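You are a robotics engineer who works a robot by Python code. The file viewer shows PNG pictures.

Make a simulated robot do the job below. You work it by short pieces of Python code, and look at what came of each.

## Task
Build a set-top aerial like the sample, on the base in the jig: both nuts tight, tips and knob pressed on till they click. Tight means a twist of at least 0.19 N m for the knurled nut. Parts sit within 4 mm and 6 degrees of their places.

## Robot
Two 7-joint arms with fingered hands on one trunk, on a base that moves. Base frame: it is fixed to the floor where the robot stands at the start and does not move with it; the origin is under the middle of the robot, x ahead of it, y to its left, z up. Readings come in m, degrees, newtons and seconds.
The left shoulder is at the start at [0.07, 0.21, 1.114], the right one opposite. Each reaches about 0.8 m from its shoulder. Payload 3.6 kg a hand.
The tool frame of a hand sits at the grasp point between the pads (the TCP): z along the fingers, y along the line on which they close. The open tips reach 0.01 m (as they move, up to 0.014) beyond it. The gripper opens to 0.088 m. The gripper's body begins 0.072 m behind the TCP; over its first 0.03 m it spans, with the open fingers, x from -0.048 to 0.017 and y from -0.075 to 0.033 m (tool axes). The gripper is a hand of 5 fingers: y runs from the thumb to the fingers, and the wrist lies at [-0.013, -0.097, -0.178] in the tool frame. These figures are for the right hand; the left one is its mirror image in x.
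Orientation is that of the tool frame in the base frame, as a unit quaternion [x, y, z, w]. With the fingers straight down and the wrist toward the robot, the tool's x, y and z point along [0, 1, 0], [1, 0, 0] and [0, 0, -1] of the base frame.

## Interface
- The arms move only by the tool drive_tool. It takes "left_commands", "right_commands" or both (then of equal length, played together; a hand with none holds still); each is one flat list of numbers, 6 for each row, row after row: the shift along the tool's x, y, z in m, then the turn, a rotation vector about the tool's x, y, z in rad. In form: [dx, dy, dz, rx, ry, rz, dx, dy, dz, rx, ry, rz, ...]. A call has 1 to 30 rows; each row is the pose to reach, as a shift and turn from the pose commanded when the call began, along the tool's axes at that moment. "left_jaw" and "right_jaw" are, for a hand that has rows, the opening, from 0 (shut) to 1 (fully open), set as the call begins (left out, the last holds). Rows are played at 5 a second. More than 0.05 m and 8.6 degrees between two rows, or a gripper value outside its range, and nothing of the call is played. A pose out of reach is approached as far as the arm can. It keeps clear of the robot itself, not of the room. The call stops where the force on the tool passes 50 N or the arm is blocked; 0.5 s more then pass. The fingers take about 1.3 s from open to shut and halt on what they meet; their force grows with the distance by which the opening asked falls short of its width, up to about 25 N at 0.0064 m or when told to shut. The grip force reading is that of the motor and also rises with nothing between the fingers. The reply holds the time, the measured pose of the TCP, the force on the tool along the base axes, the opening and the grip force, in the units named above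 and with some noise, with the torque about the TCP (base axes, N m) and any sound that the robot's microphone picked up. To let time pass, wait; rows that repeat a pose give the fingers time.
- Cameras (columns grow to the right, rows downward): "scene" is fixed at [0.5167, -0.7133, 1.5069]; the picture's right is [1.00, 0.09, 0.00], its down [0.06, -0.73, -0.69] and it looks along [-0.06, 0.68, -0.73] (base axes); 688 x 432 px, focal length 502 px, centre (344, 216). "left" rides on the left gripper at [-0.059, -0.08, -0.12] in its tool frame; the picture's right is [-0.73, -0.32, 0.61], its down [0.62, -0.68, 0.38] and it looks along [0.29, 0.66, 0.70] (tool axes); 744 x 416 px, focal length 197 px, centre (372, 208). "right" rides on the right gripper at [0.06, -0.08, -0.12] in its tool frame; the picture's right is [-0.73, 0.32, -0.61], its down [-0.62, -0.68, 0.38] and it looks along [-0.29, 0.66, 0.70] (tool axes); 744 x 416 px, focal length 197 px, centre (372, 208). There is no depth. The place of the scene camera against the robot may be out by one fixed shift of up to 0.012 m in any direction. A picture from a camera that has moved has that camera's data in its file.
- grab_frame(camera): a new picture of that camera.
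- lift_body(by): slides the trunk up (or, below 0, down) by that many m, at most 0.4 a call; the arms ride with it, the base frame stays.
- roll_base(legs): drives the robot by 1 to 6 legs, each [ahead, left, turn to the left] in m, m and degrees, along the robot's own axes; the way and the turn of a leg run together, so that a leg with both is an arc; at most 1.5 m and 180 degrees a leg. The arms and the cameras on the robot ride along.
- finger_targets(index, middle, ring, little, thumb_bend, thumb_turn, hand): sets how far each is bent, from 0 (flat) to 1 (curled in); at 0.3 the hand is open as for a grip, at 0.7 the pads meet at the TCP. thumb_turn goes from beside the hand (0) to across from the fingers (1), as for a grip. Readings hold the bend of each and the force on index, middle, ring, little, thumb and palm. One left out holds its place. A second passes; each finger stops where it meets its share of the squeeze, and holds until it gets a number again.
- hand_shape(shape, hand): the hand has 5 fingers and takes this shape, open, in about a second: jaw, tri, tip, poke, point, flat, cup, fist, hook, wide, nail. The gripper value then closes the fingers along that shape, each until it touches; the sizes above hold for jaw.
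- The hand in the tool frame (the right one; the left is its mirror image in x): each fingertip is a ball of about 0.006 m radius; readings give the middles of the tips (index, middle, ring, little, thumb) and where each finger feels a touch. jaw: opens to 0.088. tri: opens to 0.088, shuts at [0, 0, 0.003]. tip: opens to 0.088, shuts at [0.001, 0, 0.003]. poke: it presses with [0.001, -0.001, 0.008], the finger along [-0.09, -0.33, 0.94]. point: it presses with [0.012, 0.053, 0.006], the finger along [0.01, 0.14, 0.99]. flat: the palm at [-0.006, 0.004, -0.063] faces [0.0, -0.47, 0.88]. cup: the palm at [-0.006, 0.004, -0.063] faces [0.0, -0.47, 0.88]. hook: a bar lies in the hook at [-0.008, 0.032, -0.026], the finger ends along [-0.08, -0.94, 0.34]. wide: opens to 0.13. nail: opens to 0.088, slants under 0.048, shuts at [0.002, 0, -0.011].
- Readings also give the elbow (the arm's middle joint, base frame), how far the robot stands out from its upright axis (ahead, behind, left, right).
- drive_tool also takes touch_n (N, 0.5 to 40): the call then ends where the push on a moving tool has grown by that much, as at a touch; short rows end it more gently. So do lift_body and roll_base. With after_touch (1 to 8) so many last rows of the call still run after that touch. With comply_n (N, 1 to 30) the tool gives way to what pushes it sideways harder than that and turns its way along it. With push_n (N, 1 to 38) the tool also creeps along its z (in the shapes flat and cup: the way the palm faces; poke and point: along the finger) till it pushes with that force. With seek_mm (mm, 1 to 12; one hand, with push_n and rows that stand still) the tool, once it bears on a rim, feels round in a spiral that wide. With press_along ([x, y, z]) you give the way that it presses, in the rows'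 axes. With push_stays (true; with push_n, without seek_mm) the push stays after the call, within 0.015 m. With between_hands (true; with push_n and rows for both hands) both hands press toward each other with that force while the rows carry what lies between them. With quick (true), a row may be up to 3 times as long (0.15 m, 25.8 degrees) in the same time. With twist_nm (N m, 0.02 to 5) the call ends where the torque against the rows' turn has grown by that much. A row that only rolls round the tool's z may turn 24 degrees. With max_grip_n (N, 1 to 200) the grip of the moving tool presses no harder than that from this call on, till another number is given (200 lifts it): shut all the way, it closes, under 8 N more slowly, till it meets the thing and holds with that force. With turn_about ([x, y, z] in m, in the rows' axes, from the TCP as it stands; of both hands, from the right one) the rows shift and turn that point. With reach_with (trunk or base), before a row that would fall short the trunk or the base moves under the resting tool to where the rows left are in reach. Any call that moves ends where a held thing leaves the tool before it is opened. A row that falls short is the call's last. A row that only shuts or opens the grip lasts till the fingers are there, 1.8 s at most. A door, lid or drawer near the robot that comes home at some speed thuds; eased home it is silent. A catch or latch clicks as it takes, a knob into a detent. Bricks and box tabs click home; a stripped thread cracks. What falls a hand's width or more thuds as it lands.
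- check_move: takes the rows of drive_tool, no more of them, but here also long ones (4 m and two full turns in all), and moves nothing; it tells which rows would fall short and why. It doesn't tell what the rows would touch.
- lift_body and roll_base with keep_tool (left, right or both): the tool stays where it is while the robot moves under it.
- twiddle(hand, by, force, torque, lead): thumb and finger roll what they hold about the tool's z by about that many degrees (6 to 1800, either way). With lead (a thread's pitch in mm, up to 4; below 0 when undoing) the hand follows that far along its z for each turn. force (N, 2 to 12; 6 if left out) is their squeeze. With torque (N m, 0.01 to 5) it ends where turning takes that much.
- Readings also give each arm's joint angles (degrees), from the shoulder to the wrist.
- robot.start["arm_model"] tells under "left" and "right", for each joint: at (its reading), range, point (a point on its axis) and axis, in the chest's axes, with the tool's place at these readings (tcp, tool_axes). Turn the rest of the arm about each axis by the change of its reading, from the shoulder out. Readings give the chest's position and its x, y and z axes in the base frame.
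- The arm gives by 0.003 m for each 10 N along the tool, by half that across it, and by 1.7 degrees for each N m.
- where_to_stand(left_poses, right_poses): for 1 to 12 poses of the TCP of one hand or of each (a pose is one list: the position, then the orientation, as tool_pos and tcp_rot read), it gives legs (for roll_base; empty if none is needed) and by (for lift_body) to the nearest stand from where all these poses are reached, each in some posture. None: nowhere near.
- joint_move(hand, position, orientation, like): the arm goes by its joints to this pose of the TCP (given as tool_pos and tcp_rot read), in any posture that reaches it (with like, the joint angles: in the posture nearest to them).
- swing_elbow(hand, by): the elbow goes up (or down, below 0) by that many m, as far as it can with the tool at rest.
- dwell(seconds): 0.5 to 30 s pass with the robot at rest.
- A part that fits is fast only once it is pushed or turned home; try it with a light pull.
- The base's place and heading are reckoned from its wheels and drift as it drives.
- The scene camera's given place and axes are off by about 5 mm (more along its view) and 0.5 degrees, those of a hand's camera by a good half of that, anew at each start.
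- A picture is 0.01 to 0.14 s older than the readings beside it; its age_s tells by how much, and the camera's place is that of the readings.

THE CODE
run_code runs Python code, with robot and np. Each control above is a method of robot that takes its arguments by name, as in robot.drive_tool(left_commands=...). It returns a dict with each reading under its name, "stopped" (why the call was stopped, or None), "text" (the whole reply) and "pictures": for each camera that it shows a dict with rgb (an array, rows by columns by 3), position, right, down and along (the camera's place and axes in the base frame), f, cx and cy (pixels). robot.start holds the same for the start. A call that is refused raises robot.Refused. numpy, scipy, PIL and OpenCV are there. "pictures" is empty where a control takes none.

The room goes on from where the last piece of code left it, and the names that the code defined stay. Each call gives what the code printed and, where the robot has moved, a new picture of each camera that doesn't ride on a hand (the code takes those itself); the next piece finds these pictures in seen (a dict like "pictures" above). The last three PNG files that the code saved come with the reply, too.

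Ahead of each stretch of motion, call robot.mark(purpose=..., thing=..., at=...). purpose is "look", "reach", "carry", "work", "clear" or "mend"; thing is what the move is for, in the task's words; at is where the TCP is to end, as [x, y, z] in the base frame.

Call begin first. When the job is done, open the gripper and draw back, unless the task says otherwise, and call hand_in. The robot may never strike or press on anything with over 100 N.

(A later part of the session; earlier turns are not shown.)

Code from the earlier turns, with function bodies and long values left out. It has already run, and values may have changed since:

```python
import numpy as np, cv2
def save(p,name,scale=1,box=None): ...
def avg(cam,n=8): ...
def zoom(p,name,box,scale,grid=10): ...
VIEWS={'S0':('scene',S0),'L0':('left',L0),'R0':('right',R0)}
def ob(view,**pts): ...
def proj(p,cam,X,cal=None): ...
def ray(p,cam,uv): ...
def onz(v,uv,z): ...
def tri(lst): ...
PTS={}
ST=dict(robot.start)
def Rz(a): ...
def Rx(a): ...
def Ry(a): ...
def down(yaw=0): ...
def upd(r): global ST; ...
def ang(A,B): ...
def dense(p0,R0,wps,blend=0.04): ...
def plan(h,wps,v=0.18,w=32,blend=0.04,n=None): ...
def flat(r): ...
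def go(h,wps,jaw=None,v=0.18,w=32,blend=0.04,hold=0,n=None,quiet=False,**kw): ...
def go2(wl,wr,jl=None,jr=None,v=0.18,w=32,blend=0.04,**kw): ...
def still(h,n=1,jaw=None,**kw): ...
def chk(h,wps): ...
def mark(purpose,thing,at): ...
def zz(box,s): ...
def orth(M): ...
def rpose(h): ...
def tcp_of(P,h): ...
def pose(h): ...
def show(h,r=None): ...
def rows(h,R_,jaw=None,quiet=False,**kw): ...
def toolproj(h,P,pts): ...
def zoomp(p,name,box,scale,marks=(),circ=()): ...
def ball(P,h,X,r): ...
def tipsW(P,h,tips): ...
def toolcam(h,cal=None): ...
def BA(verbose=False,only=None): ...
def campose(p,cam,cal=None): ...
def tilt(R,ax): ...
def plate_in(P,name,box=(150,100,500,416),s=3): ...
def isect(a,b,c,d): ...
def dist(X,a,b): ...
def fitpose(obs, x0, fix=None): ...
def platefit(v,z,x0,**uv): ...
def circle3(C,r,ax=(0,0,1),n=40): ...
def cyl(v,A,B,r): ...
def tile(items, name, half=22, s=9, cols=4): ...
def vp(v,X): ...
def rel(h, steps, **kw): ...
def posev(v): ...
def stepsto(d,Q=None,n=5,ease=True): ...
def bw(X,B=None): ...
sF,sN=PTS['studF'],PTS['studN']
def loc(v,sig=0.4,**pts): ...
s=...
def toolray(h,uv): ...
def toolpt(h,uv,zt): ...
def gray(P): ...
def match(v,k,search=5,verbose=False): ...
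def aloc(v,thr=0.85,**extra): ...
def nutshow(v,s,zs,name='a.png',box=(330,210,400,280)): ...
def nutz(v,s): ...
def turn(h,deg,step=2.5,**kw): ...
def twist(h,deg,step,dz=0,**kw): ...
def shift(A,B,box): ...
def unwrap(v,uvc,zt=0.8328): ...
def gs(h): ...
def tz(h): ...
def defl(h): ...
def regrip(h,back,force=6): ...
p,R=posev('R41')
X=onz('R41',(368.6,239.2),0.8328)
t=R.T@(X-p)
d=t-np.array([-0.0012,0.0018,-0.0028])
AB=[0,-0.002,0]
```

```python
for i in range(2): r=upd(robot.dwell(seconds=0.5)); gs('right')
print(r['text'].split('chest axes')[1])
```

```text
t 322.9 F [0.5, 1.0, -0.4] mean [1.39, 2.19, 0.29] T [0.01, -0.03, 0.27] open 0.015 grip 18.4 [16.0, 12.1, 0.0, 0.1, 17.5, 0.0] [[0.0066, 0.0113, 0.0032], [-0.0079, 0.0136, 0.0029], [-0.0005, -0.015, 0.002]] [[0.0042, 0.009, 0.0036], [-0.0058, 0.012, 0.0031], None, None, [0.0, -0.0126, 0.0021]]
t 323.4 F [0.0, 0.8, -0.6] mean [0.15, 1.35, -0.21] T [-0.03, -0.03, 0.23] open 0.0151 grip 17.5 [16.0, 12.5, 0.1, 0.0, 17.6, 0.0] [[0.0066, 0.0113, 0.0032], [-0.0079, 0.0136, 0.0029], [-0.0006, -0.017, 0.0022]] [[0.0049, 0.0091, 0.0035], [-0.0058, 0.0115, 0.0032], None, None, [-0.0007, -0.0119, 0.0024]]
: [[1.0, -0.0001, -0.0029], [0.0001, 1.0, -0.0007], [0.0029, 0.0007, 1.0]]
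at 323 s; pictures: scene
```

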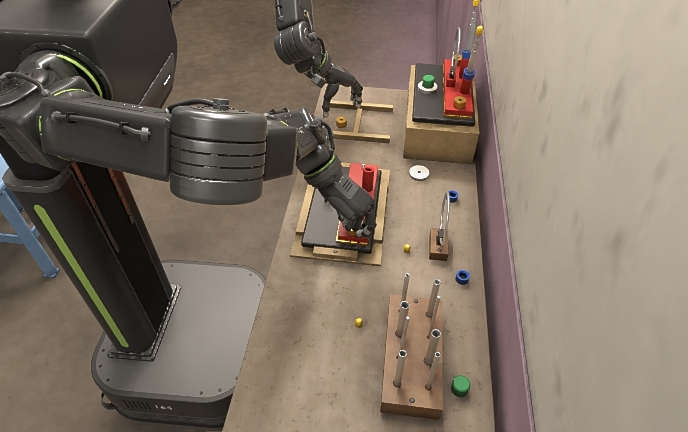

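```python
mark('clear','knurled nut on the near stud',(0.54,-0.31,0.96))
rows('right',[[0]*6]*2,jaw=0.033/0.088,quiet=True); gs('right')
upd(robot.hand_shape(shape='tip',hand='left'))
p,R=pose('right'); nL=PTS['nutL']
mark('reach','second knurled nut',(nL[0],nL[1],0.7915))
go2([((nL[0],nL[1],0.812),down(35))],[(p+[0,0,0.04],R),((0.49,-0.2,0.94),down(-8)),((0.54,-0.31,0.965),down(0))],jl=0.036/0.088)
L11=avg('left',3); VIEWS['L11']=('left',L11); zoom(L11,'a.png',(280,120,560,380),4); print(ST['left_fingertips'])
S11=avg('scene',6); VIEWS['S11']=('scene',S11)
```

```text
t 325.2 F [-1.1, -0.1, 0.4] mean [-0.17, 0.31, -0.35] T [-0.01, 0.01, -0.02] open 0.0334 grip 0.1 [0.0, 0.0, 0.0, 0.0, 0.1, 0.0] [[0.0064, 0.023, 0.003], [-0.0068, 0.0235, 0.0043], [0.0001, -0.0227, 0.0019]] [[0.0049, 0.0091, 0.0035], [-0.0058, 0.0115, 0.0032], None, None, [-0.0007, -0.0119, 0.0024]]
left t 330.4 p [0.4275 0.2516 0.8134] rd-p [-0.7  1.7  0.6] yaw,rx,ry [35.03  0.32  0.18] F [-0.5, -0.4, 0.8] T [0.01, -0.03, 0.0] open 0.0369 grip 0.1 [0.0, 0.0, 0.0, 0.0, 0.0, 0.0] q [108.1, 52.3, -138.4, 132.8, 40.3, -78.3, 128.4]
right t 330.4 p [ 0.5404 -0.3077  0.9651] rd-p [-0.4 -1.1  0.5] yaw,rx,ry [ 0.4   0.04 -0.08] F [-0.3, -0.2, -0.3] T [0.01, -0.01, -0.03] open 0.0334 grip 0.0 [0.0, 0.0, 0.0, 0.0, 0.0, 0.0] q [123.6, 66.8, -124.6, 110.7, 73.0, -55.2, 49.5]
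  > left joints allow a turn about the tool's z of: [70.0, -60.0]
  > right joints allow a turn about the tool's z of: [80.0, -100.0]
[[-0.0003, 0.0238, 0.0028], [0.0071, -0.003, -0.04], [0.0205, -0.0057, -0.0471], [0.031, -0.0072, -0.052], [0.0005, -0.0248, 0.0021]]
at 330 s; pictures: scene, a.png
```

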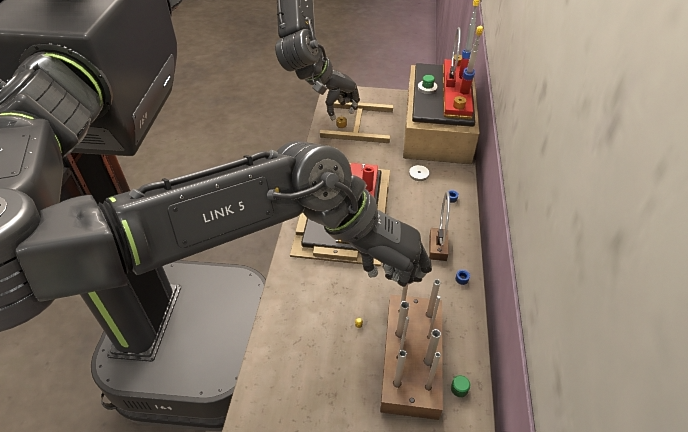

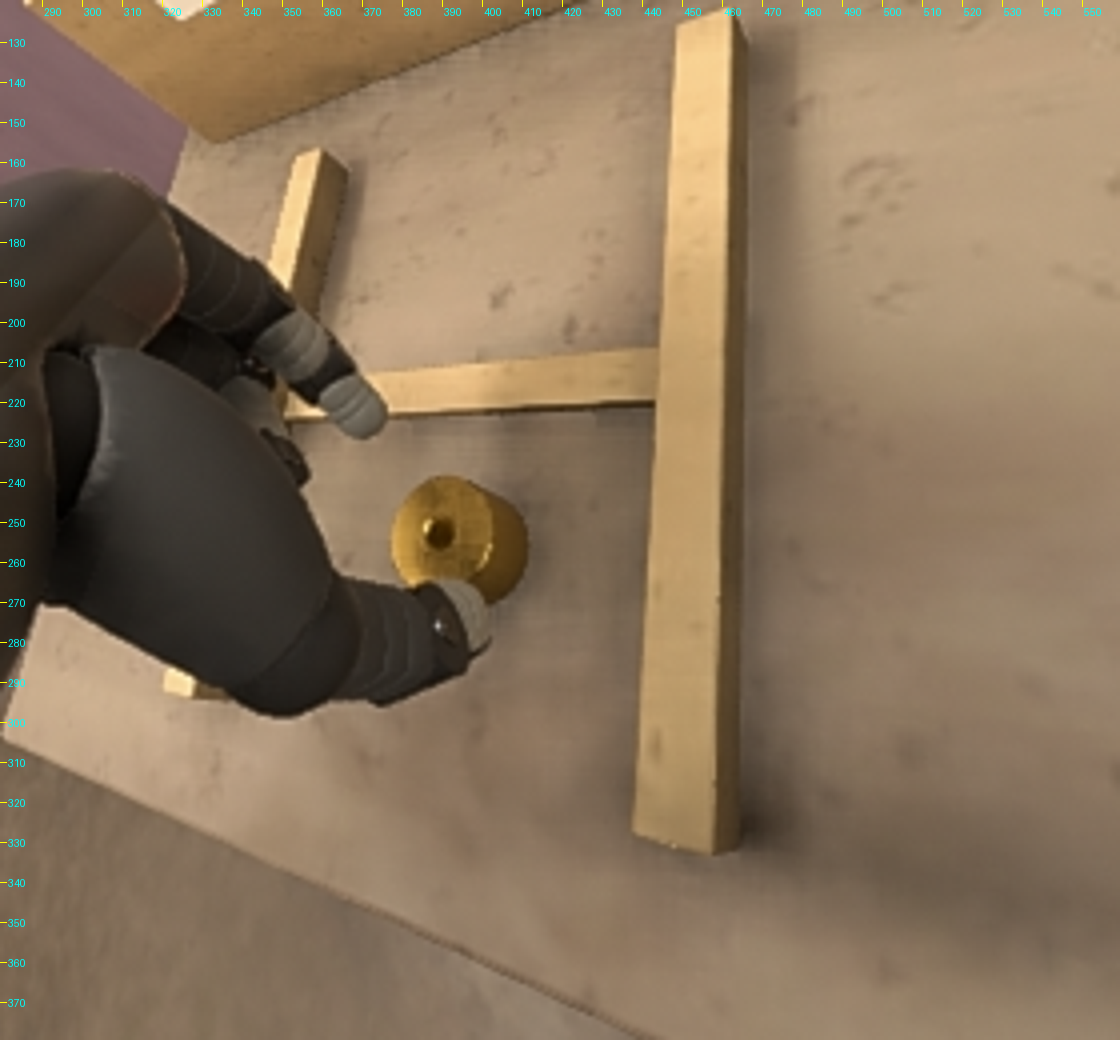

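```python
uv=(280+441/4,120+532/4)
loc('L11',nutL=uv)
p,R=posev('L11'); X=onz('L11',uv,0.7945); t=R.T@(X-p); print(X,t)
d=t-np.array([0,0.001,-0.003])
rows('left',[np.r_[d*[1,1,0.4],0,0,0],np.r_[d*[1,1,0.85],0,0,0],np.r_[d,0,0,0]])
ST.pop('left_touch',None); rows('left',[[0]*6]*5,jaw=0,max_grip_n=6,quiet=True); gs('left')
L12=avg('left',3); VIEWS['L12']=('left',L12); zoom(L12,'b.png',(324,190,424,300),8)
```

```text
loc L11 dv [ 0.4  0.6 -0.2] [-0.02  0.01 -0.  ] res [0.1 0.1] tcp [0.4269 0.2512 0.813 ]
[0.4253 0.2517 0.7945] [ 0.0012 -0.0011  0.0185]
left t 331.4 p [0.4245 0.2527 0.7913] rd-p [-1.  0.  1.] yaw,rx,ry [35.01  0.16  0.27] F [0.7, -0.1, 0.3] T [0.0, -0.02, 0.0] open 0.0369 grip 0.0 [0.0, 0.0, 0.1, 0.1, 0.0, 0.1] q [104.1, 51.4, -138.8, 131.2, 36.8, -77.8, 130.5]
  > left joints allow a turn about the tool's z of: [70.0, -50.0]
t 333.5 F [-0.3, 0.0, 0.0] mean [-0.19, -0.12, 0.2] T [-0.03, 0.01, 0.04] open 0.0195 grip 5.9 [5.3, 0.0, 0.0, 0.0, 5.3, 0.0] [[0.0, 0.0149, 0.003], [0.0074, -0.003, -0.0463], [0.0001, -0.0163, 0.0024]] [[0.0004, 0.0121, 0.0033], None, None, None, [0.0001, -0.0108, 0.0025]]
at 334 s; pictures: scene, b.png
```

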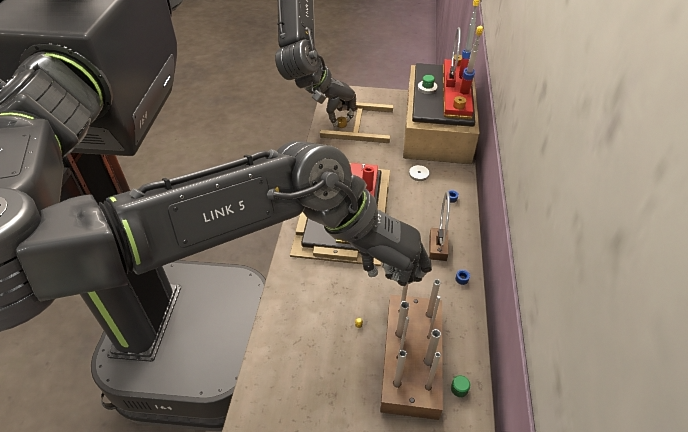

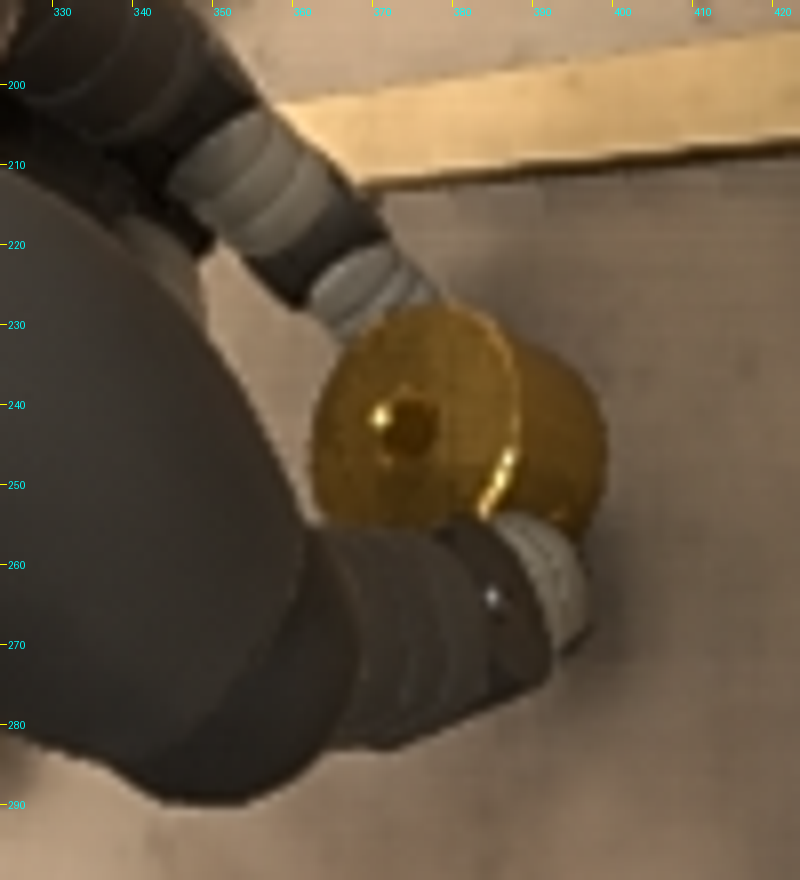

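```python
uvn=(324+408/8,190+428/8); Tn=toolpt('left',uvn,-0.003); print(Tn)
Rt=down(5); pt=sF+[0,0,0.0145+0.017]-Rt@Tn
mark('carry','second knurled nut onto the far stud',pt)
p,R=pose('left')
go('left',[(p+[0,0,0.06],None),((pt[0]-0.005,pt[1]+0.02,0.868),Rt),(pt,Rt)],v=0.16)
L13=avg('left',3); VIEWS['L13']=('left',L13); aloc('L13'); zoomp(L13,'a.png',(330,110,660,400),3,[vp('L13',PTS[k]) for k in ('spin','studF')])
zoomp(L13,'b.png',(350,215,420,285),12,(),cyl('L13',sF,sF-[0,0,.012],0.003))
```

```text
[-0.0003  0.0006 -0.003 ]
left t 336.3 p [0.4848 0.0532 0.8579] rd-p [0.8 0.2 1.1] yaw,rx,ry [ 4.95  0.11 -0.29] F [0.7, -0.2, -0.2] T [-0.05, -0.02, -0.01] open 0.0196 grip 5.5 [5.0, 0.1, 0.0, 0.0, 5.1, 0.1] q [107.6, 23.3, -123.9, 118.4, 51.8, -68.6, 113.2]
  > left joints allow a turn about the tool's z of: [60.0, -100.0]
{'scrF': 0.96, 'lscr': 0.89, 'lscr2': 0.9, 'dial': 0.92}
loc L13 dv [-0.9 -1.  -0.4] [ 0.05 -0.05 -0.03] res [ 0.1 -0.1  0.  -0.1  0.  -0.1 -0.5  0.2] tcp [0.4857 0.0532 0.8592]
at 336 s; pictures: scene, a.png, b.png
```

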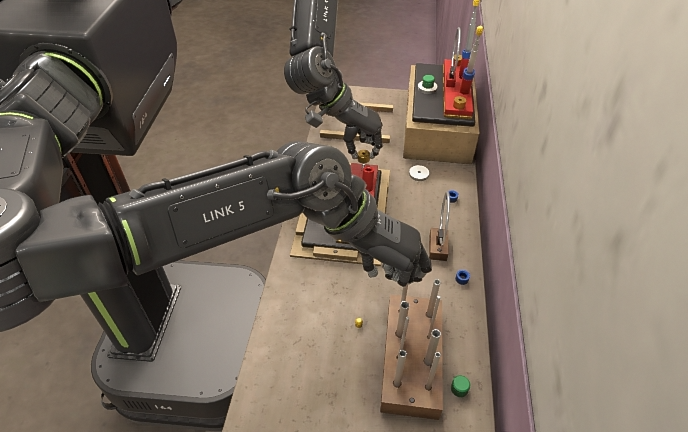

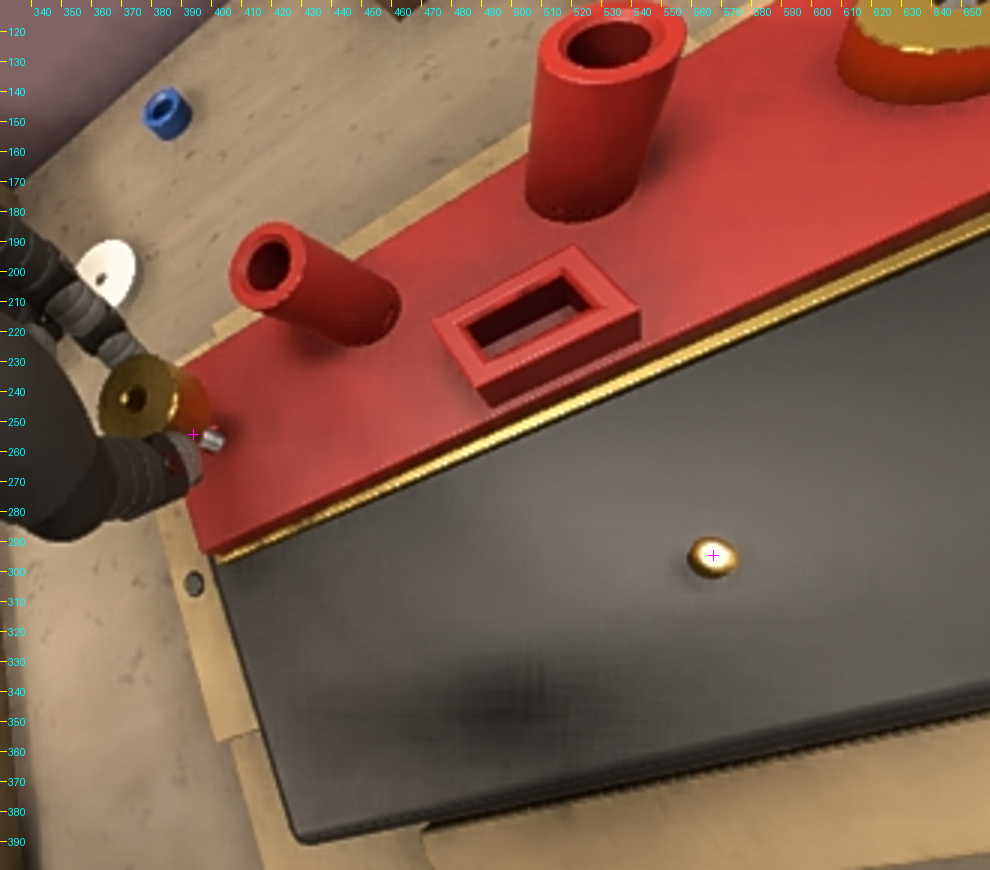

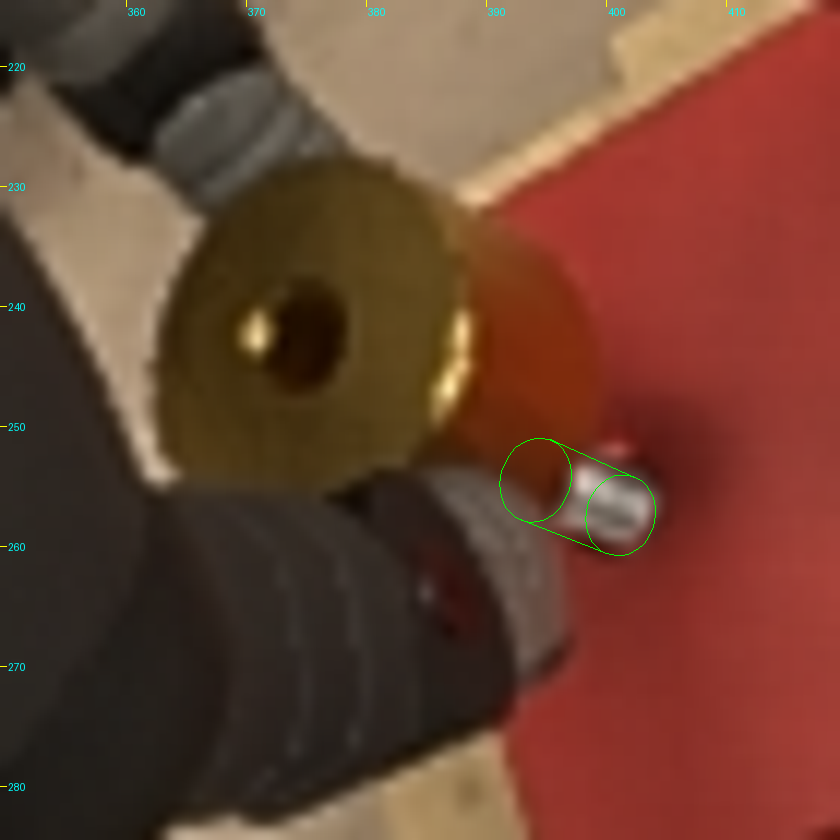

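```python
def held(v,T): p,R=posev(v); return p+R@T
sF2=sF+[0.0005,0,0]
def snap(h,n=3,thr=0.85,**extra):
    global NV
    NV+=1; v=f'{h[0].upper()}{NV}'; VIEWS[v]=(h,avg(h,n)); aloc(v,thr,**extra); return v
NV=100
d=sF2+[0,0,0.0145+0.003]-held('L13',Tn); print(d)
rel('left',stepsto(d,None,3),quiet=True)
v=snap('left'); d=sF2-held(v,Tn); print(d); d[2]=0
rel('left',[(d+[0,0,-0.001],)]+[(d+[0,0,-k],) for k in (0.002,0.0035,0.005,0.0065,0.008,0.0095,0.011)],touch_n=3)
v=snap('left'); print(held(v,Tn)-sF2); nutshow(v,sF2,[0.8375],box=(345,210,415,280))
```

```text
[ 0.001   0.0035 -0.0151]
{'scrF': 0.97, 'lscr': 0.86, 'lscr2': 0.91, 'dial': 0.88}
loc L101 dv [-0.1 -0.3 -0.8] [ 0.03 -0.01  0.  ] res [ 0.1 -0.  -0.  -0.1  0.2  0.  -0.4  0.1] tcp [0.4851 0.0572 0.8434]
[ 0.0015 -0.0005 -0.0167]
left t 339.7 p [0.4873 0.0557 0.8358] rd-p [-1.1  1.5 -0.1] yaw,rx,ry [ 4.99  0.03 -0.45] F [0.1, -1.5, -1.1] T [0.01, 0.01, 0.02] open 0.0197 grip 6.3 [5.1, 0.0, 0.0, 0.1, 5.3, 0.0] q [104.3, 23.3, -125.1, 117.2, 47.9, -68.1, 114.4]
STOPPED stopped in row 8 (left hand): the force on the tool changed by as much as was asked; the commanded pose now lies on the row's line, as far along as the tool got
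  > left joints allow a turn about the tool's z of: [60.0, -100.0]
  > stopped in row 8 (left hand): the force on the tool changed by as much as was asked; the commanded pose now lies on the row's line, as far along as the tool got
{'scrF': 0.97, 'lscr': 0.92, 'lscr2': 0.9}
loc L102 dv [0.  0.7 0.2] [-0.04 -0.01  0.02] res [-0.   0.1 -0.1  0.2  0.1 -0.2] tcp [0.4868 0.0562 0.8354]
[ 0.0001 -0.0005  0.0087]
at 340 s; pictures: scene, a.png
```

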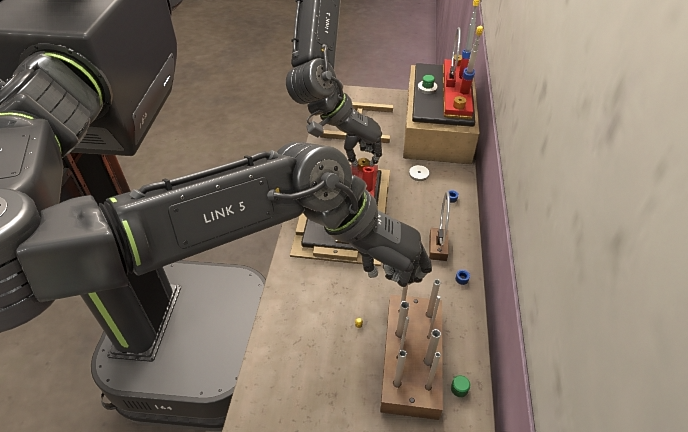

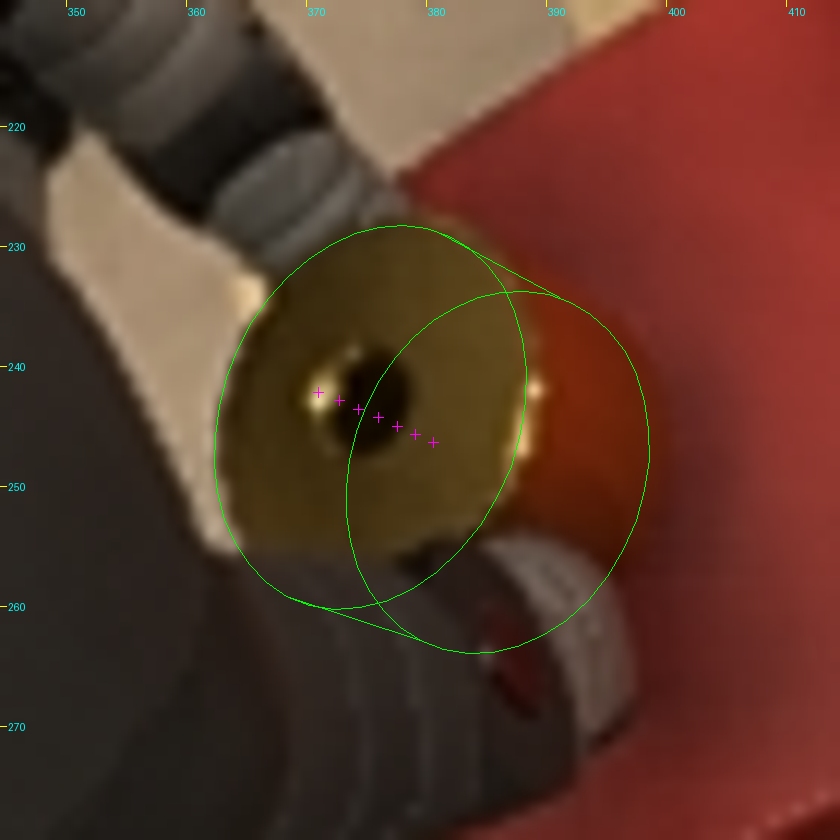

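```python
mark('work','knurled nut on the far stud',(0.487,0.056,0.83))
rel('left',[((0,-0.0006,0),)]*4,push_n=2.5)
r=upd(robot.twiddle(hand='left',by=290,force=5,lead=1.0)); show('left',r); print(ST['left_fingertips'])
v=snap('left'); nutshow(v,sF2,[0.8375],box=(345,210,415,280))
```

```text
left t 340.7 p [0.4869 0.0561 0.8359] rd-p [-0.2  2.2 -0.8] yaw,rx,ry [ 4.98  0.05 -0.48] F [-1.2, -1.8, 2.9] T [0.0, 0.01, 0.0] open 0.0197 grip 6.1 [5.0, 0.1, 0.0, 0.0, 5.8, 0.1] q [104.1, 23.3, -125.1, 117.1, 47.8, -68.1, 114.4]
  > left joints allow a turn about the tool's z of: [60.0, -100.0]
left t 361.2 p [0.4871 0.0572 0.8327] rd-p [-0.1  0.8  1.5] yaw,rx,ry [ 4.88 -0.08 -0.34] F [-0.1, -0.4, -0.1] T [0.0, 0.01, 0.0] open 0.0281 grip 0.1 [0.1, 0.0, 0.0, 0.0, 0.0, 0.0] q [104.0, 23.3, -125.2, 117.1, 47.6, -68.1, 114.5]
  > fingers rolled: 290.0
  > strokes: 10
[[-0.0001, 0.0196, 0.0032], [0.0074, -0.0024, -0.0424], [0.0209, -0.0057, -0.049], [0.0312, -0.006, -0.0551], [0.0004, -0.0213, 0.0031]]
{'scrF': 0.97, 'lscr': 0.89, 'lscr2': 0.9}
loc L103 dv [-0.3 -0.4 -0.8] [ 0.03 -0.01 -0.05] res [ 0.1  0.1 -0.1 -0.   0.  -0.2] tcp [0.487  0.0569 0.8336]
at 361 s; pictures: scene, a.png
```

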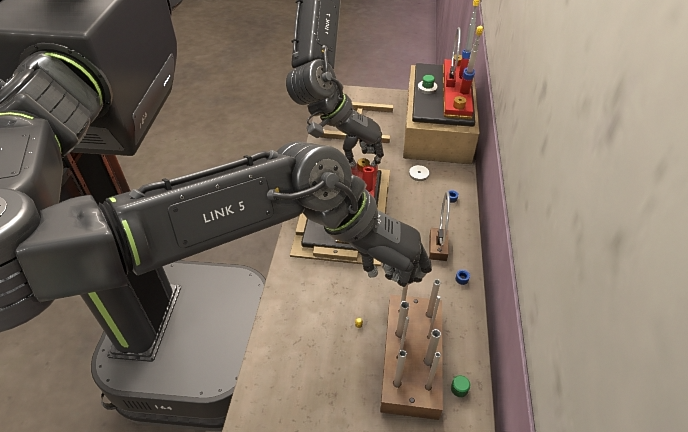

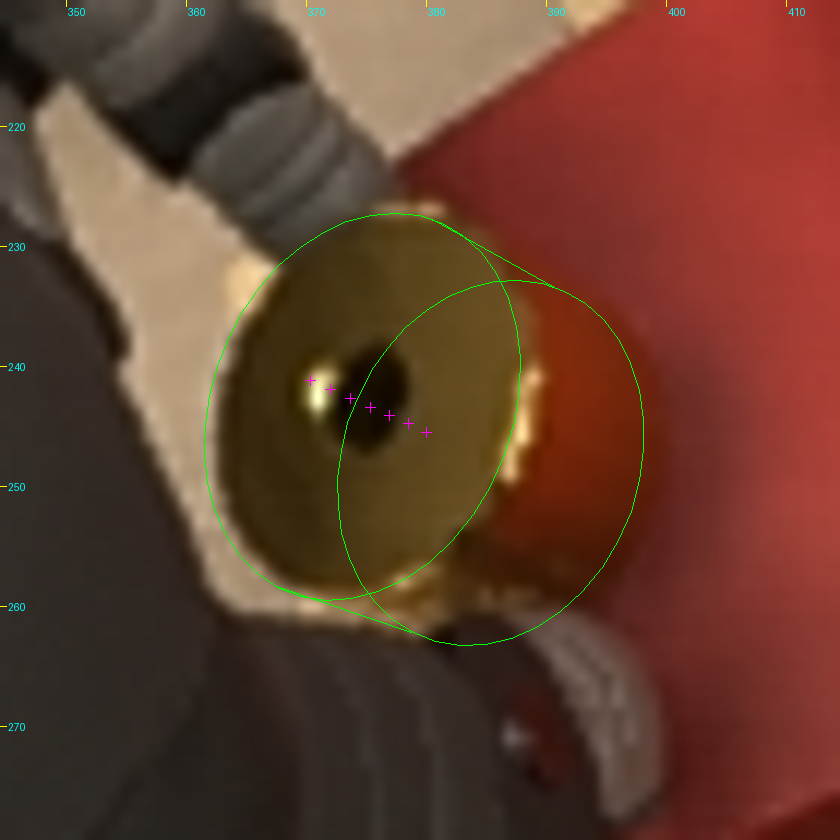

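```python
tot=0
for i in range(3):
    rows('left',[[0,0,0.001,0,0,0]],quiet=True)
    r=upd(robot.twiddle(hand='left',by=360,force=5)); show('left',r); tot+=r['fingers rolled']
    if r['stopped'] or r['fingers rolled']<280: break
print(tot)
v=snap('left'); nutshow(v,sF2,[0.8328],box=(345,210,415,280))
```

```text
left t 388.7 p [0.4879 0.0576 0.8319] rd-p [-0.   0.7 -0.1] yaw,rx,ry [ 4.96  0.15 -0.41] F [0.0, -0.9, 0.4] T [0.01, -0.02, 0.0] open 0.0259 grip 0.1 [0.0, 0.0, 0.0, 0.1, 0.0, 0.0] q [103.8, 23.3, -125.2, 116.9, 47.4, -68.0, 114.5]
  > fingers rolled: 360.0
  > strokes: 12
left t 416.1 p [0.4872 0.0569 0.8309] rd-p [0.6 1.3 0.5] yaw,rx,ry [ 4.9   0.03 -0.4 ] F [0.4, 0.2, 0.4] T [-0.01, -0.03, 0.02] open 0.0259 grip 0.1 [0.1, 0.0, 0.1, 0.0, 0.0, 0.0] q [103.6, 23.3, -125.3, 116.8, 47.2, -67.9, 114.5]
  > fingers rolled: 359.0
  > strokes: 12
left t 435.6 p [0.4886 0.0571 0.8305] rd-p [-1.7  0.8  0.9] yaw,rx,ry [ 4.97 -0.03 -0.33] F [0.5, 0.2, 0.6] T [0.02, 0.0, -0.01] open 0.0157 grip 0.0 [0.1, 0.0, 0.1, 0.0, 0.4, 0.0] q [103.5, 23.3, -125.3, 116.7, 47.1, -67.9, 114.5]
STOPPED it turns too hard, or the strokes slip, at about 0.49 N m
  > fingers rolled: 310.0
  > strokes: 8
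  > stopped: it turns too hard, or the strokes slip, at about 0.49 N m
1029.0
{'scrF': 0.96, 'lscr': 0.91, 'lscr2': 0.89}
loc L104 dv [ 0.4  0.7 -0.5] [-0.03  0.    0.  ] res [ 0.   0.2 -0.2  0.3  0.3 -0.4] tcp [0.4877 0.0571 0.8303]
at 436 s; pictures: scene, a.png
```

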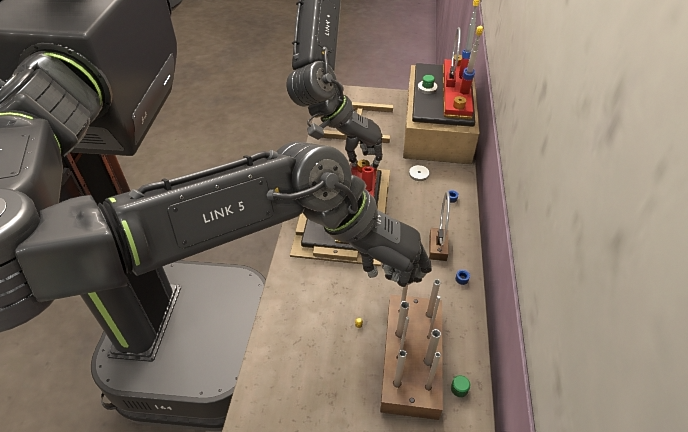

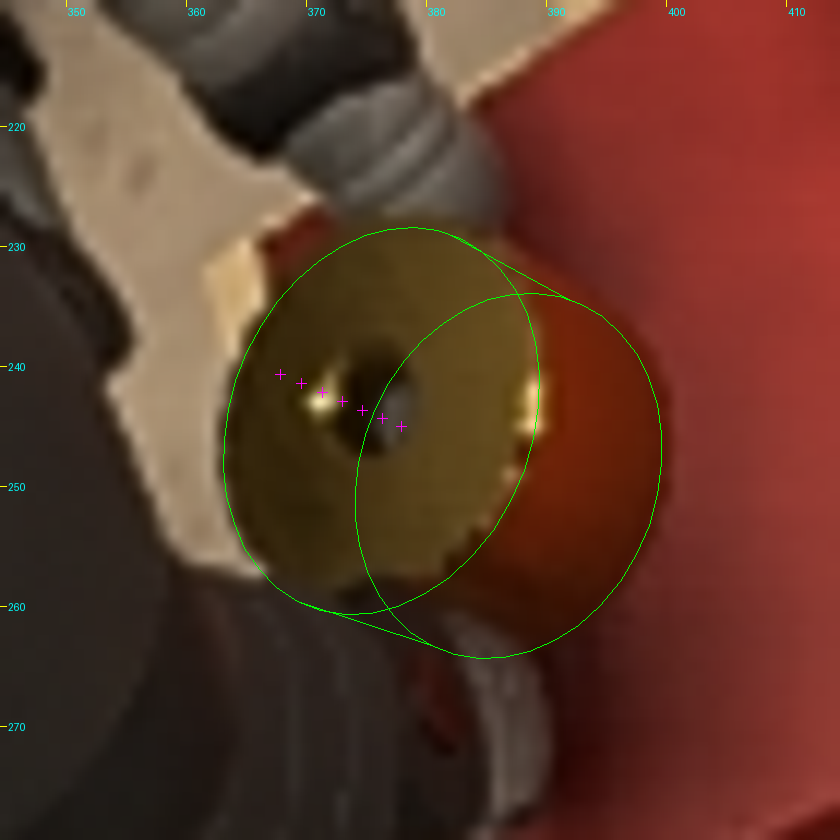

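```python
rows('left',[[0]*6],jaw=0.034/0.088,quiet=True); gs('left')
r=upd(robot.hand_shape(shape='tri',hand='left')); gs('left')
AB=[0,0,0]
rows('left',[[0,0,0,0,0,-np.radians(a)] for a in (6,14,22,27)],jaw=0.031/0.088)
v=snap('left'); nutshow(v,sF2,[0.8328],box=(345,210,415,280))
```

```text
t 436.6 F [0.2, 0.3, -0.2] mean [-0.14, -0.12, 0.77] T [-0.02, -0.03, 0.03] open 0.0324 grip 0.0 [0.0, 0.0, 0.1, 0.0, 0.0, 0.1] [[0.0005, 0.0226, 0.004], [0.0084, -0.0035, -0.0387], [0.0003, -0.0241, 0.0017]] [[-0.0005, 0.0108, 0.0027], None, None, None, [-0.0003, -0.012, 0.0026]]
t 437.5 F [0.5, -0.6, -1.1] mean [-0.14, -0.12, 0.77] T [0.01, 0.01, -0.02] open 0.0796 grip 0.1 [0.0, 0.1, 0.0, 0.1, 0.0, 0.0] [[-0.0066, 0.0443, 0.004], [0.0079, 0.043, 0.0042], [-0.0001, -0.0486, 0.0019]] [[-0.0005, 0.0108, 0.0027], None, None, None, [-0.0003, -0.012, 0.0026]]
left t 439.1 p [0.4855 0.0555 0.8306] rd-p [1.8 1.6 0.9] yaw,rx,ry [31.91 -0.11 -0.14] F [0.4, -0.2, -1.1] T [0.0, -0.01, 0.03] open 0.031 grip 0.0 [0.1, 0.0, 0.0, 0.0, 0.0, 0.1] q [107.9, 10.9, -129.6, 109.9, 64.7, -75.3, 137.4]
  > left joints allow a turn about the tool's z of: [80.0, -70.0]
{'lscr2': 0.87, 'dial': 0.98}
loc L105 dv [ 0.2 -1.5  0.2] [ 0.06 -0.01  0.01] res [-0.   0.1  0.1 -0.4] tcp [0.4871 0.0552 0.831 ]
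at 439 s; pictures: scene, a.png
```

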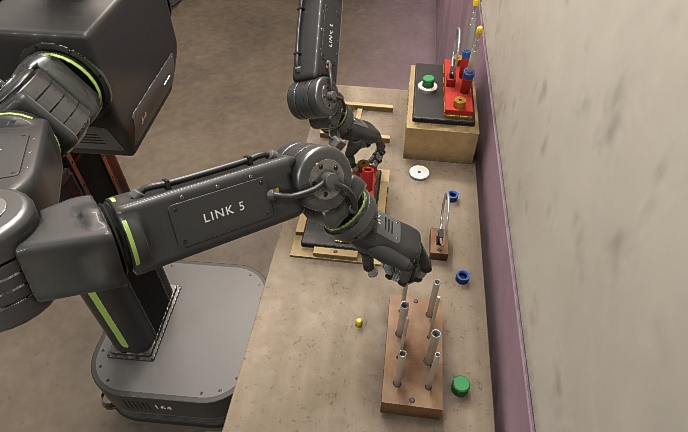

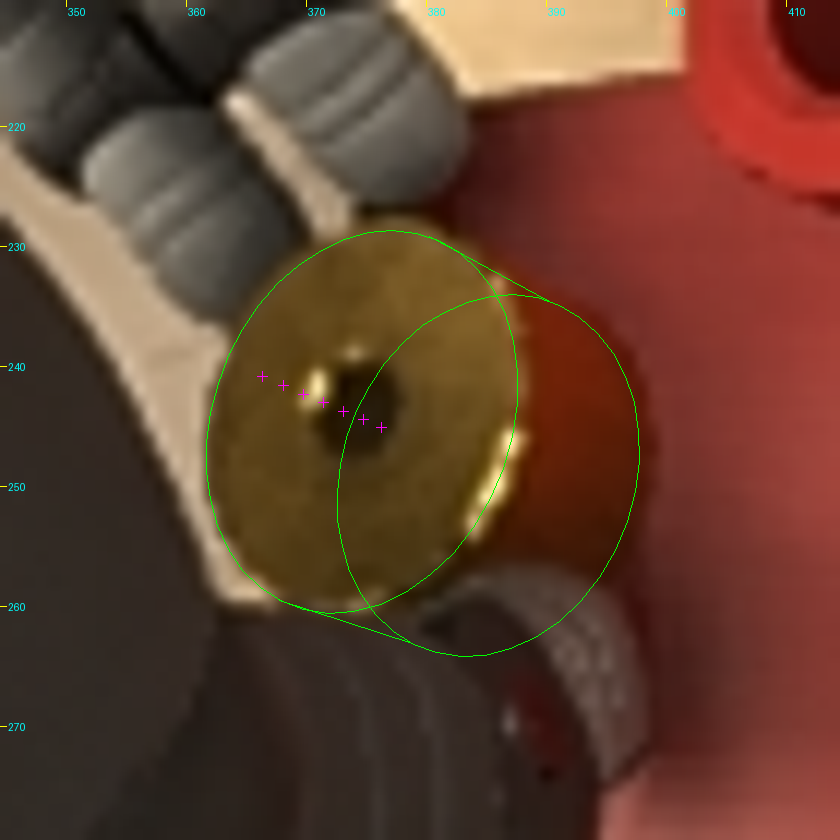

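```python
p,R=posev(v); X=onz(v,(374.2,243.5),0.8328); t=R.T@(X-p); print(X,t)
d=t-np.array([-0.0005,0.0004,-0.0028]); print(d)
rows('left',[np.r_[d,0,0,0]],quiet=True)
def firm(h,levels=(6,11,15)):
    for i,f in enumerate(levels):
        ST.pop(h+'_touch',None); rows(h,[[0]*6]*(5 if i==0 else 3),jaw=0 if i==0 else None,max_grip_n=f,quiet=True); gs(h)
        if ST[h+'_opening']<0.0125 or np.hypot(*ST[h+'_mean force'][:2])>2.5: return False
    return True
def tighten(h,steps,deg=6):
    for i in range(steps):
        r=twist(h,deg,2.0,twist_nm=0.25,turn_about=[0,0,0]); print('defl',round(defl(h),1))
        if r['stopped'] or tz(h)>0.22 or np.hypot(*ST[h+'_wrist_force'][:2])>6 or ST[h+'_opening']<0.011: break
if firm('left'): tighten('left',5,7)
```

```text
[0.4881 0.0569 0.8328] [ 0.0009  0.0018 -0.0018]
[0.0014 0.0014 0.001 ]
t 441.9 F [0.6, 3.8, 2.0] mean [0.24, 1.5, 1.49] T [0.13, -0.02, -0.01] open 0.0076 grip 5.9 [0.1, 0.0, 0.1, 0.1, 0.0, 0.1] [[-0.008, 0.0077, 0.0041], [0.0085, 0.0072, 0.0047], [0.0032, -0.0155, 0.0016]] None
at 442 s; pictures: scene
```

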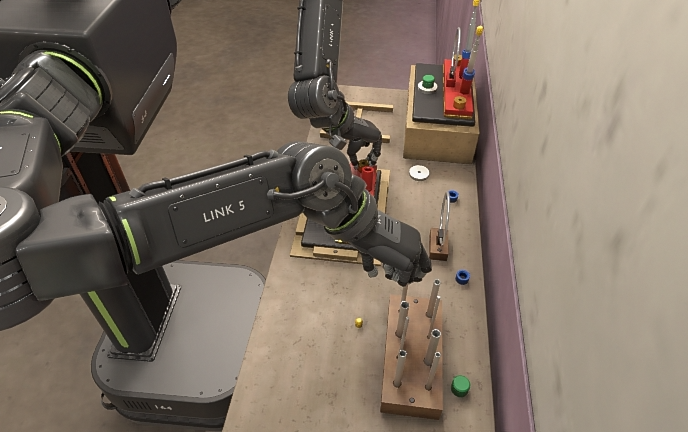

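```python
Lx=avg('left',3); zoom(Lx,'a.png',(335,200,415,280),10)
mark('mend','knurled nut on the far stud',(0.487,0.056,0.8315))
rows('left',[[0]*6]*2,jaw=0.031/0.088,quiet=True); gs('left')
rows('left',[[0,0.0,-0.0015,0,0,np.radians(4)]],quiet=True)
v=snap('left'); nutshow(v,sF2,[0.8328],'b.png',box=(345,210,415,280))
```

```text
t 444.3 F [0.4, -1.3, -0.3] mean [-0.12, 0.9, -0.01] T [-0.01, 0.0, -0.04] open 0.0297 grip 0.1 [0.1, 0.0, 0.0, 0.0, 0.1, 0.0] [[-0.007, 0.0201, 0.0037], [0.007, 0.0209, 0.0035], [-0.0001, -0.0227, 0.0026]] None
{'lscr2': 0.87, 'dial': 0.98}
loc L106 dv [-1.4 -0.9  0.5] [ 0.02 -0.05 -0.04] res [-0.1 -0.1 -0.  -0.1] tcp [0.4876 0.0586 0.8316]
at 445 s; pictures: scene, a.png, b.png
```

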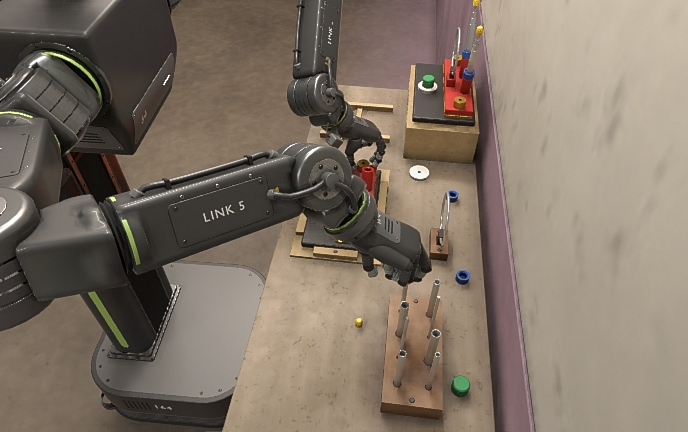

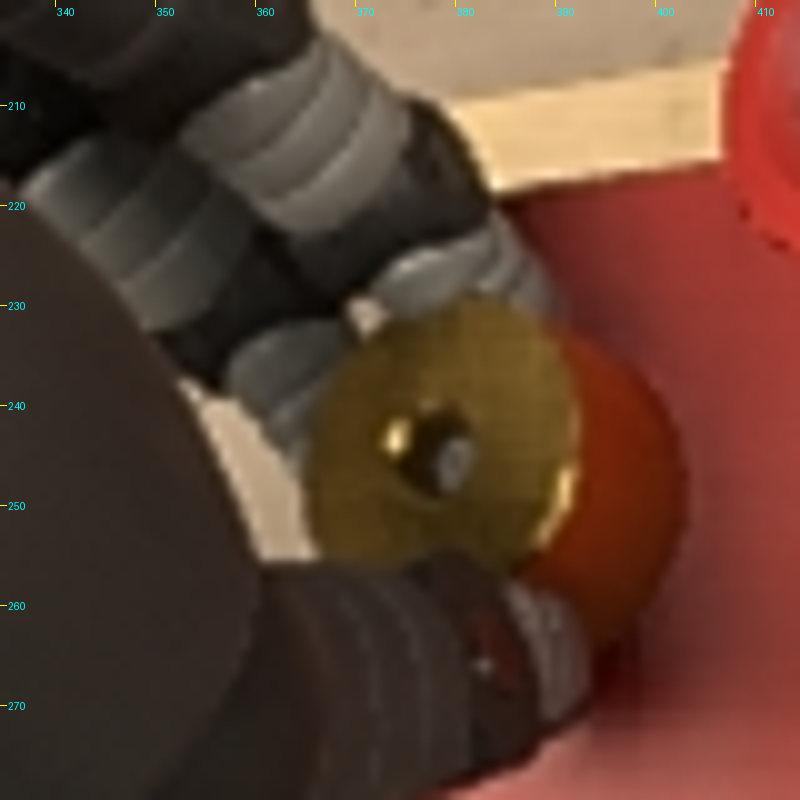

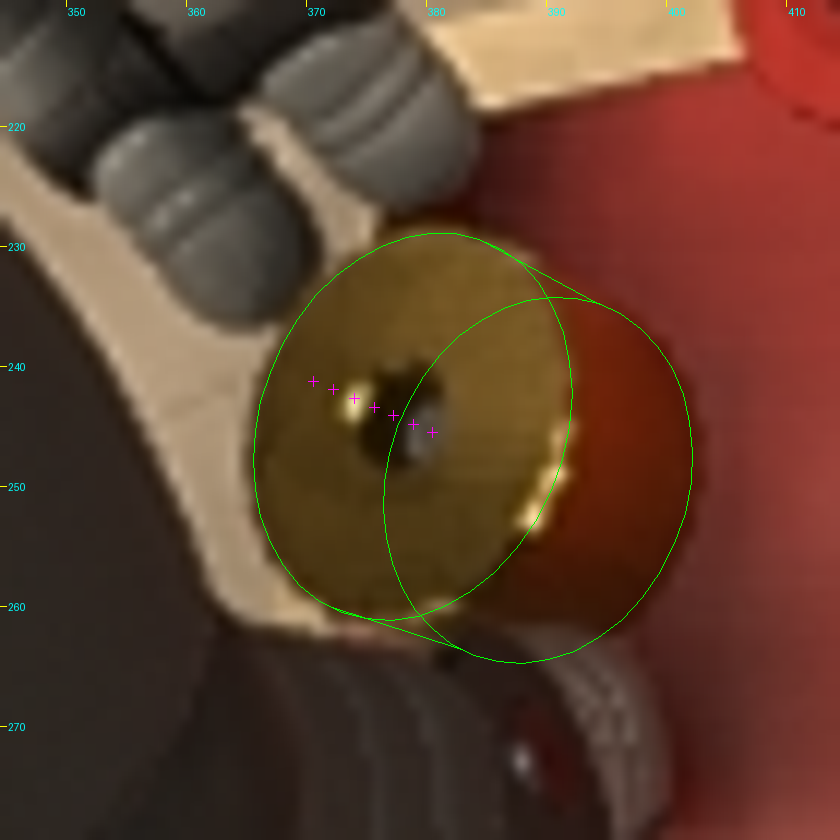

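```python
print(AB)
v=snap('left'); print(v, posev(v)[0])
P=VIEWS[v][1]
zoom(P,'a.png',(300,170,460,330),6)
S=avg('scene',3); zoom(S,'b.png',(230,60,500,330),3)
show('left')
```

```text
[0, 0, 0]
{'lscr2': 0.87, 'dial': 0.98}
loc L107 dv [-1.4 -0.9  0.5] [ 0.02 -0.05 -0.04] res [-0.1 -0.1 -0.  -0.1] tcp [0.4876 0.0586 0.8316]
L107 [0.4876 0.0586 0.8316]
left t 445.1 p [0.4865 0.0574 0.8307] rd-p [1.1 2.2 1.6] yaw,rx,ry [27.72  0.18 -0.03] F [-0.7, -0.4, 0.0] T [0.03, 0.01, 0.01] open 0.0297 grip 0.0 [0.1, 0.0, 0.0, 0.0, 0.0, 0.1] q [108.4, 12.3, -130.1, 111.3, 62.4, -73.5, 134.6]
at 445 s; pictures: a.png, b.png
```

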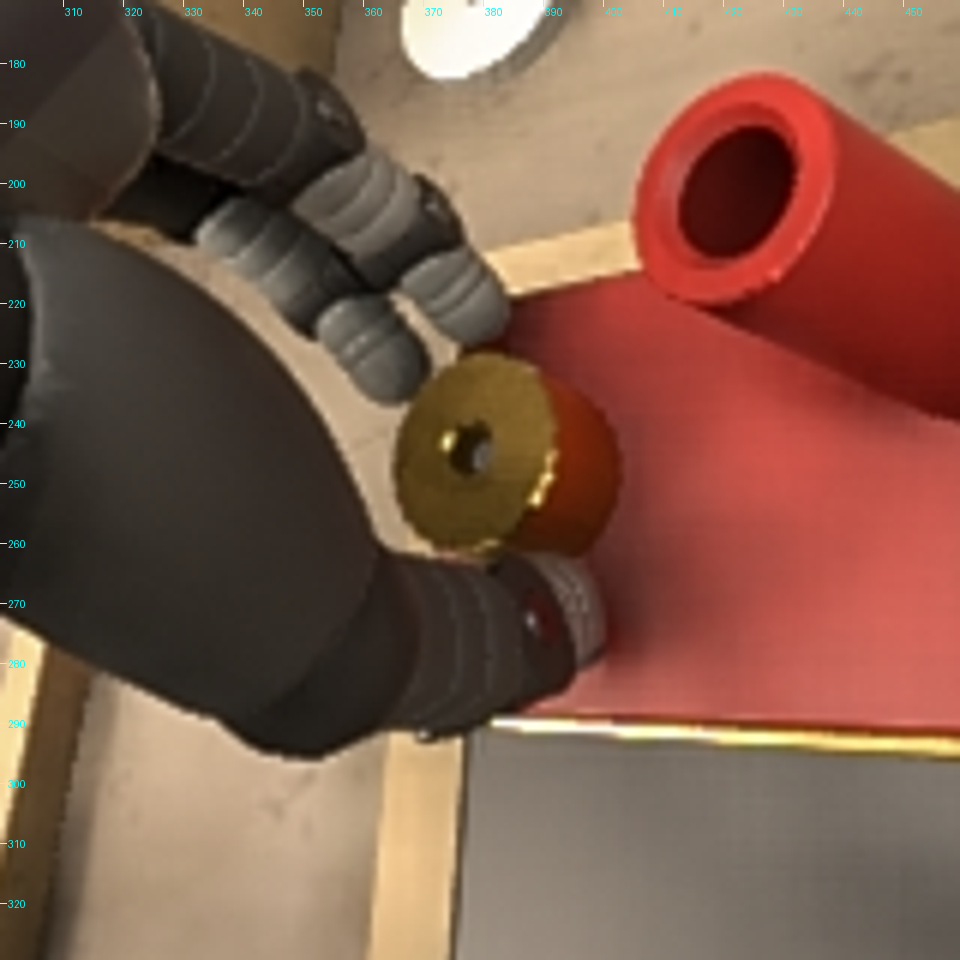

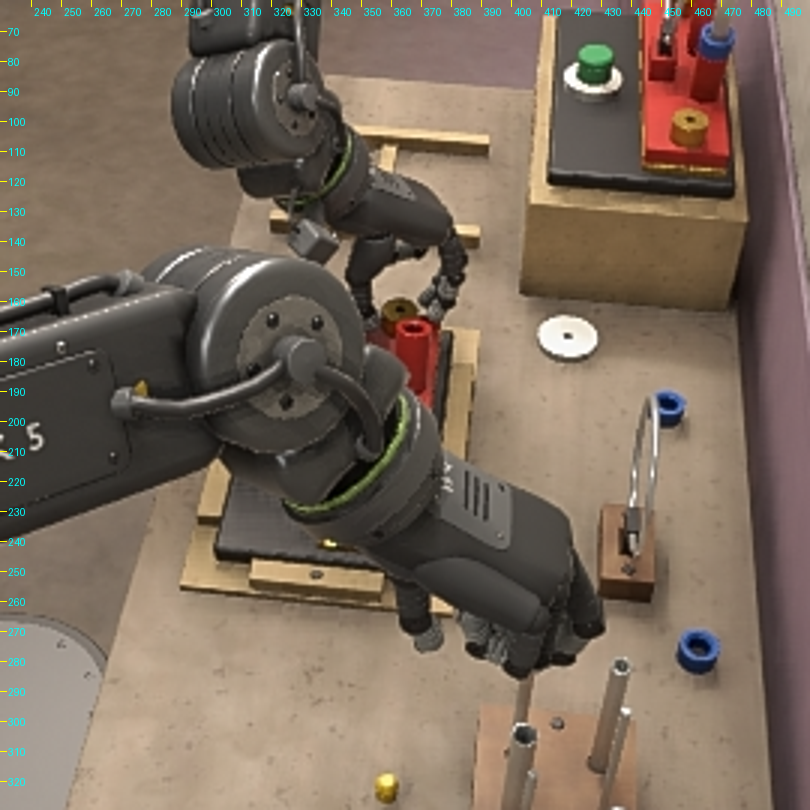

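```python
for zt in (-0.003,-0.0015,0): print(zt, toolpt('left',(378.3,245.0),zt))
p,R=posev(v)
s=PTS['sF2']; print(s, R.T@(np.array([s[0],s[1],0.833])-p))
nutshow(v,s,[0.833],box=(340,210,420,280))
print(ST['left_fingertips'])
```

```text
-0.003 [-0.0023 -0.0022 -0.003 ]
-0.0015 [-0.0015 -0.0012 -0.0015]
0 [-0.0008 -0.0003  0.    ]
Traceback (most recent call last):
  File "code103", line 3, in <module>
    s=PTS['sF2']; print(s, R.T@(np.array([s[0],s[1],0.833])-p))
      ~~~^^^^^^^
KeyError: 'sF2'
at 445 s; pictures: none, as the robot has not moved
```

```python
print({k:np.round(x,4).tolist() for k,x in PTS.items()})
print(sF2, sN)
p,R=posev(v)
s=sF2; print(s, R.T@(np.array([s[0],s[1],0.833])-p))
nutshow(v,s,[0.833],box=(340,210,420,280))
print(ST['left_fingertips'])
```

```text
{'studF': [0.4867, 0.0564, 0.8297], 'studFb': [0.4867, 0.0569, 0.7994], 'studN': [0.4798, -0.113, 0.829], 'studNb': [0.4793, -0.114, 0.8], 'spin': [0.4196, -0.0256, 0.8218], 'spinb': [0.4198, -0.0257, 0.7998], 'scrF': [0.4603, 0.0906, 0.7953], 'scrN': [0.4507, -0.1449, 0.7955], 'dial': [0.6048, 0.094, 0.7861], 'col1': [0.6698, 0.0271, 0.7907], 'bNL': [0.3683, -0.1522, 0.7837], 'bNR': [0.5332, -0.1573, 0.7818], 'bFR': [0.543, 0.0969, 0.7834], 'lscr': [0.6366, -0.1262, 0.7983], 'A': [0.569, -0.2717, 0.9094], 'B': [0.6128, -0.2732, 0.9015], 'C': [0.5672, -0.3116, 0.8936], 'D': [0.6101, -0.316, 0.9251], 'F': [0.6095, -0.3532, 0.8936], 'G': [0.5641, -0.3914, 0.9014], 'H': [0.6081, -0.3934, 0.9096], 'rs1': [0.5916, -0.2503, 0.8141], 'rs2': [0.5846, -0.4147, 0.8148], 'ph1': [0.4286, -0.2105, 0.7843], 'ph2': [0.4118, -0.3795, 0.7841], 'pc1': [0.459, -0.1966, 0.7835], 'pc2': [0.4011, -0.1907, 0.7832], 'pc3': [0.4389, -0.3993, 0.7838], 'pc4': [0.3818, -0.3937, 0.7834], 'nutR': [0.4984, -0.3873, 0.7942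], 'bh1': [0.4987, 0.1759, 0.8044], 'sock1': [0.5136, 0.222, 0.8456], 'bc1': [0.5261, 0.1595, 0.804], 'bc2': [0.4706, 0.1621, 0.8043], 'slot': [0.4854, 0.2598, 0.8231], 'E': [0.5681, -0.3523, 0.9252], 'sock2': [0.5171, 0.2981, 0.8453], 'nutL': [0.4252, 0.2516, 0.7946], 'pedb': [0.5716, 0.1436, 0.7805], 'snut': [0.6748, 0.1788, 0.9131], 'col2': [0.6759, -0.1735, 0.7919], 'rb1': [0.5424, -0.4207, 0.7802], 'rb0': [0.5502, -0.2411, 0.7792], 'lscr2': [0.6384, -0.0824, 0.7983], 'bh2': [0.5055, 0.3452, 0.804], 'bc3': [0.4793, 0.3611, 0.8037]}
[0.4872 0.0564 0.8297] [ 0.4798 -0.113   0.829 ]
[0.4872 0.0564 0.8297] [-0.0017 -0.0013 -0.0014]
[[-0.007, 0.0201, 0.0037], [0.007, 0.0209, 0.0035], [0.0211, -0.0061, -0.0465], [0.0296, -0.0078, -0.0523], [-0.0001, -0.0227, 0.0026]]
at 445 s; pictures: a.png
```

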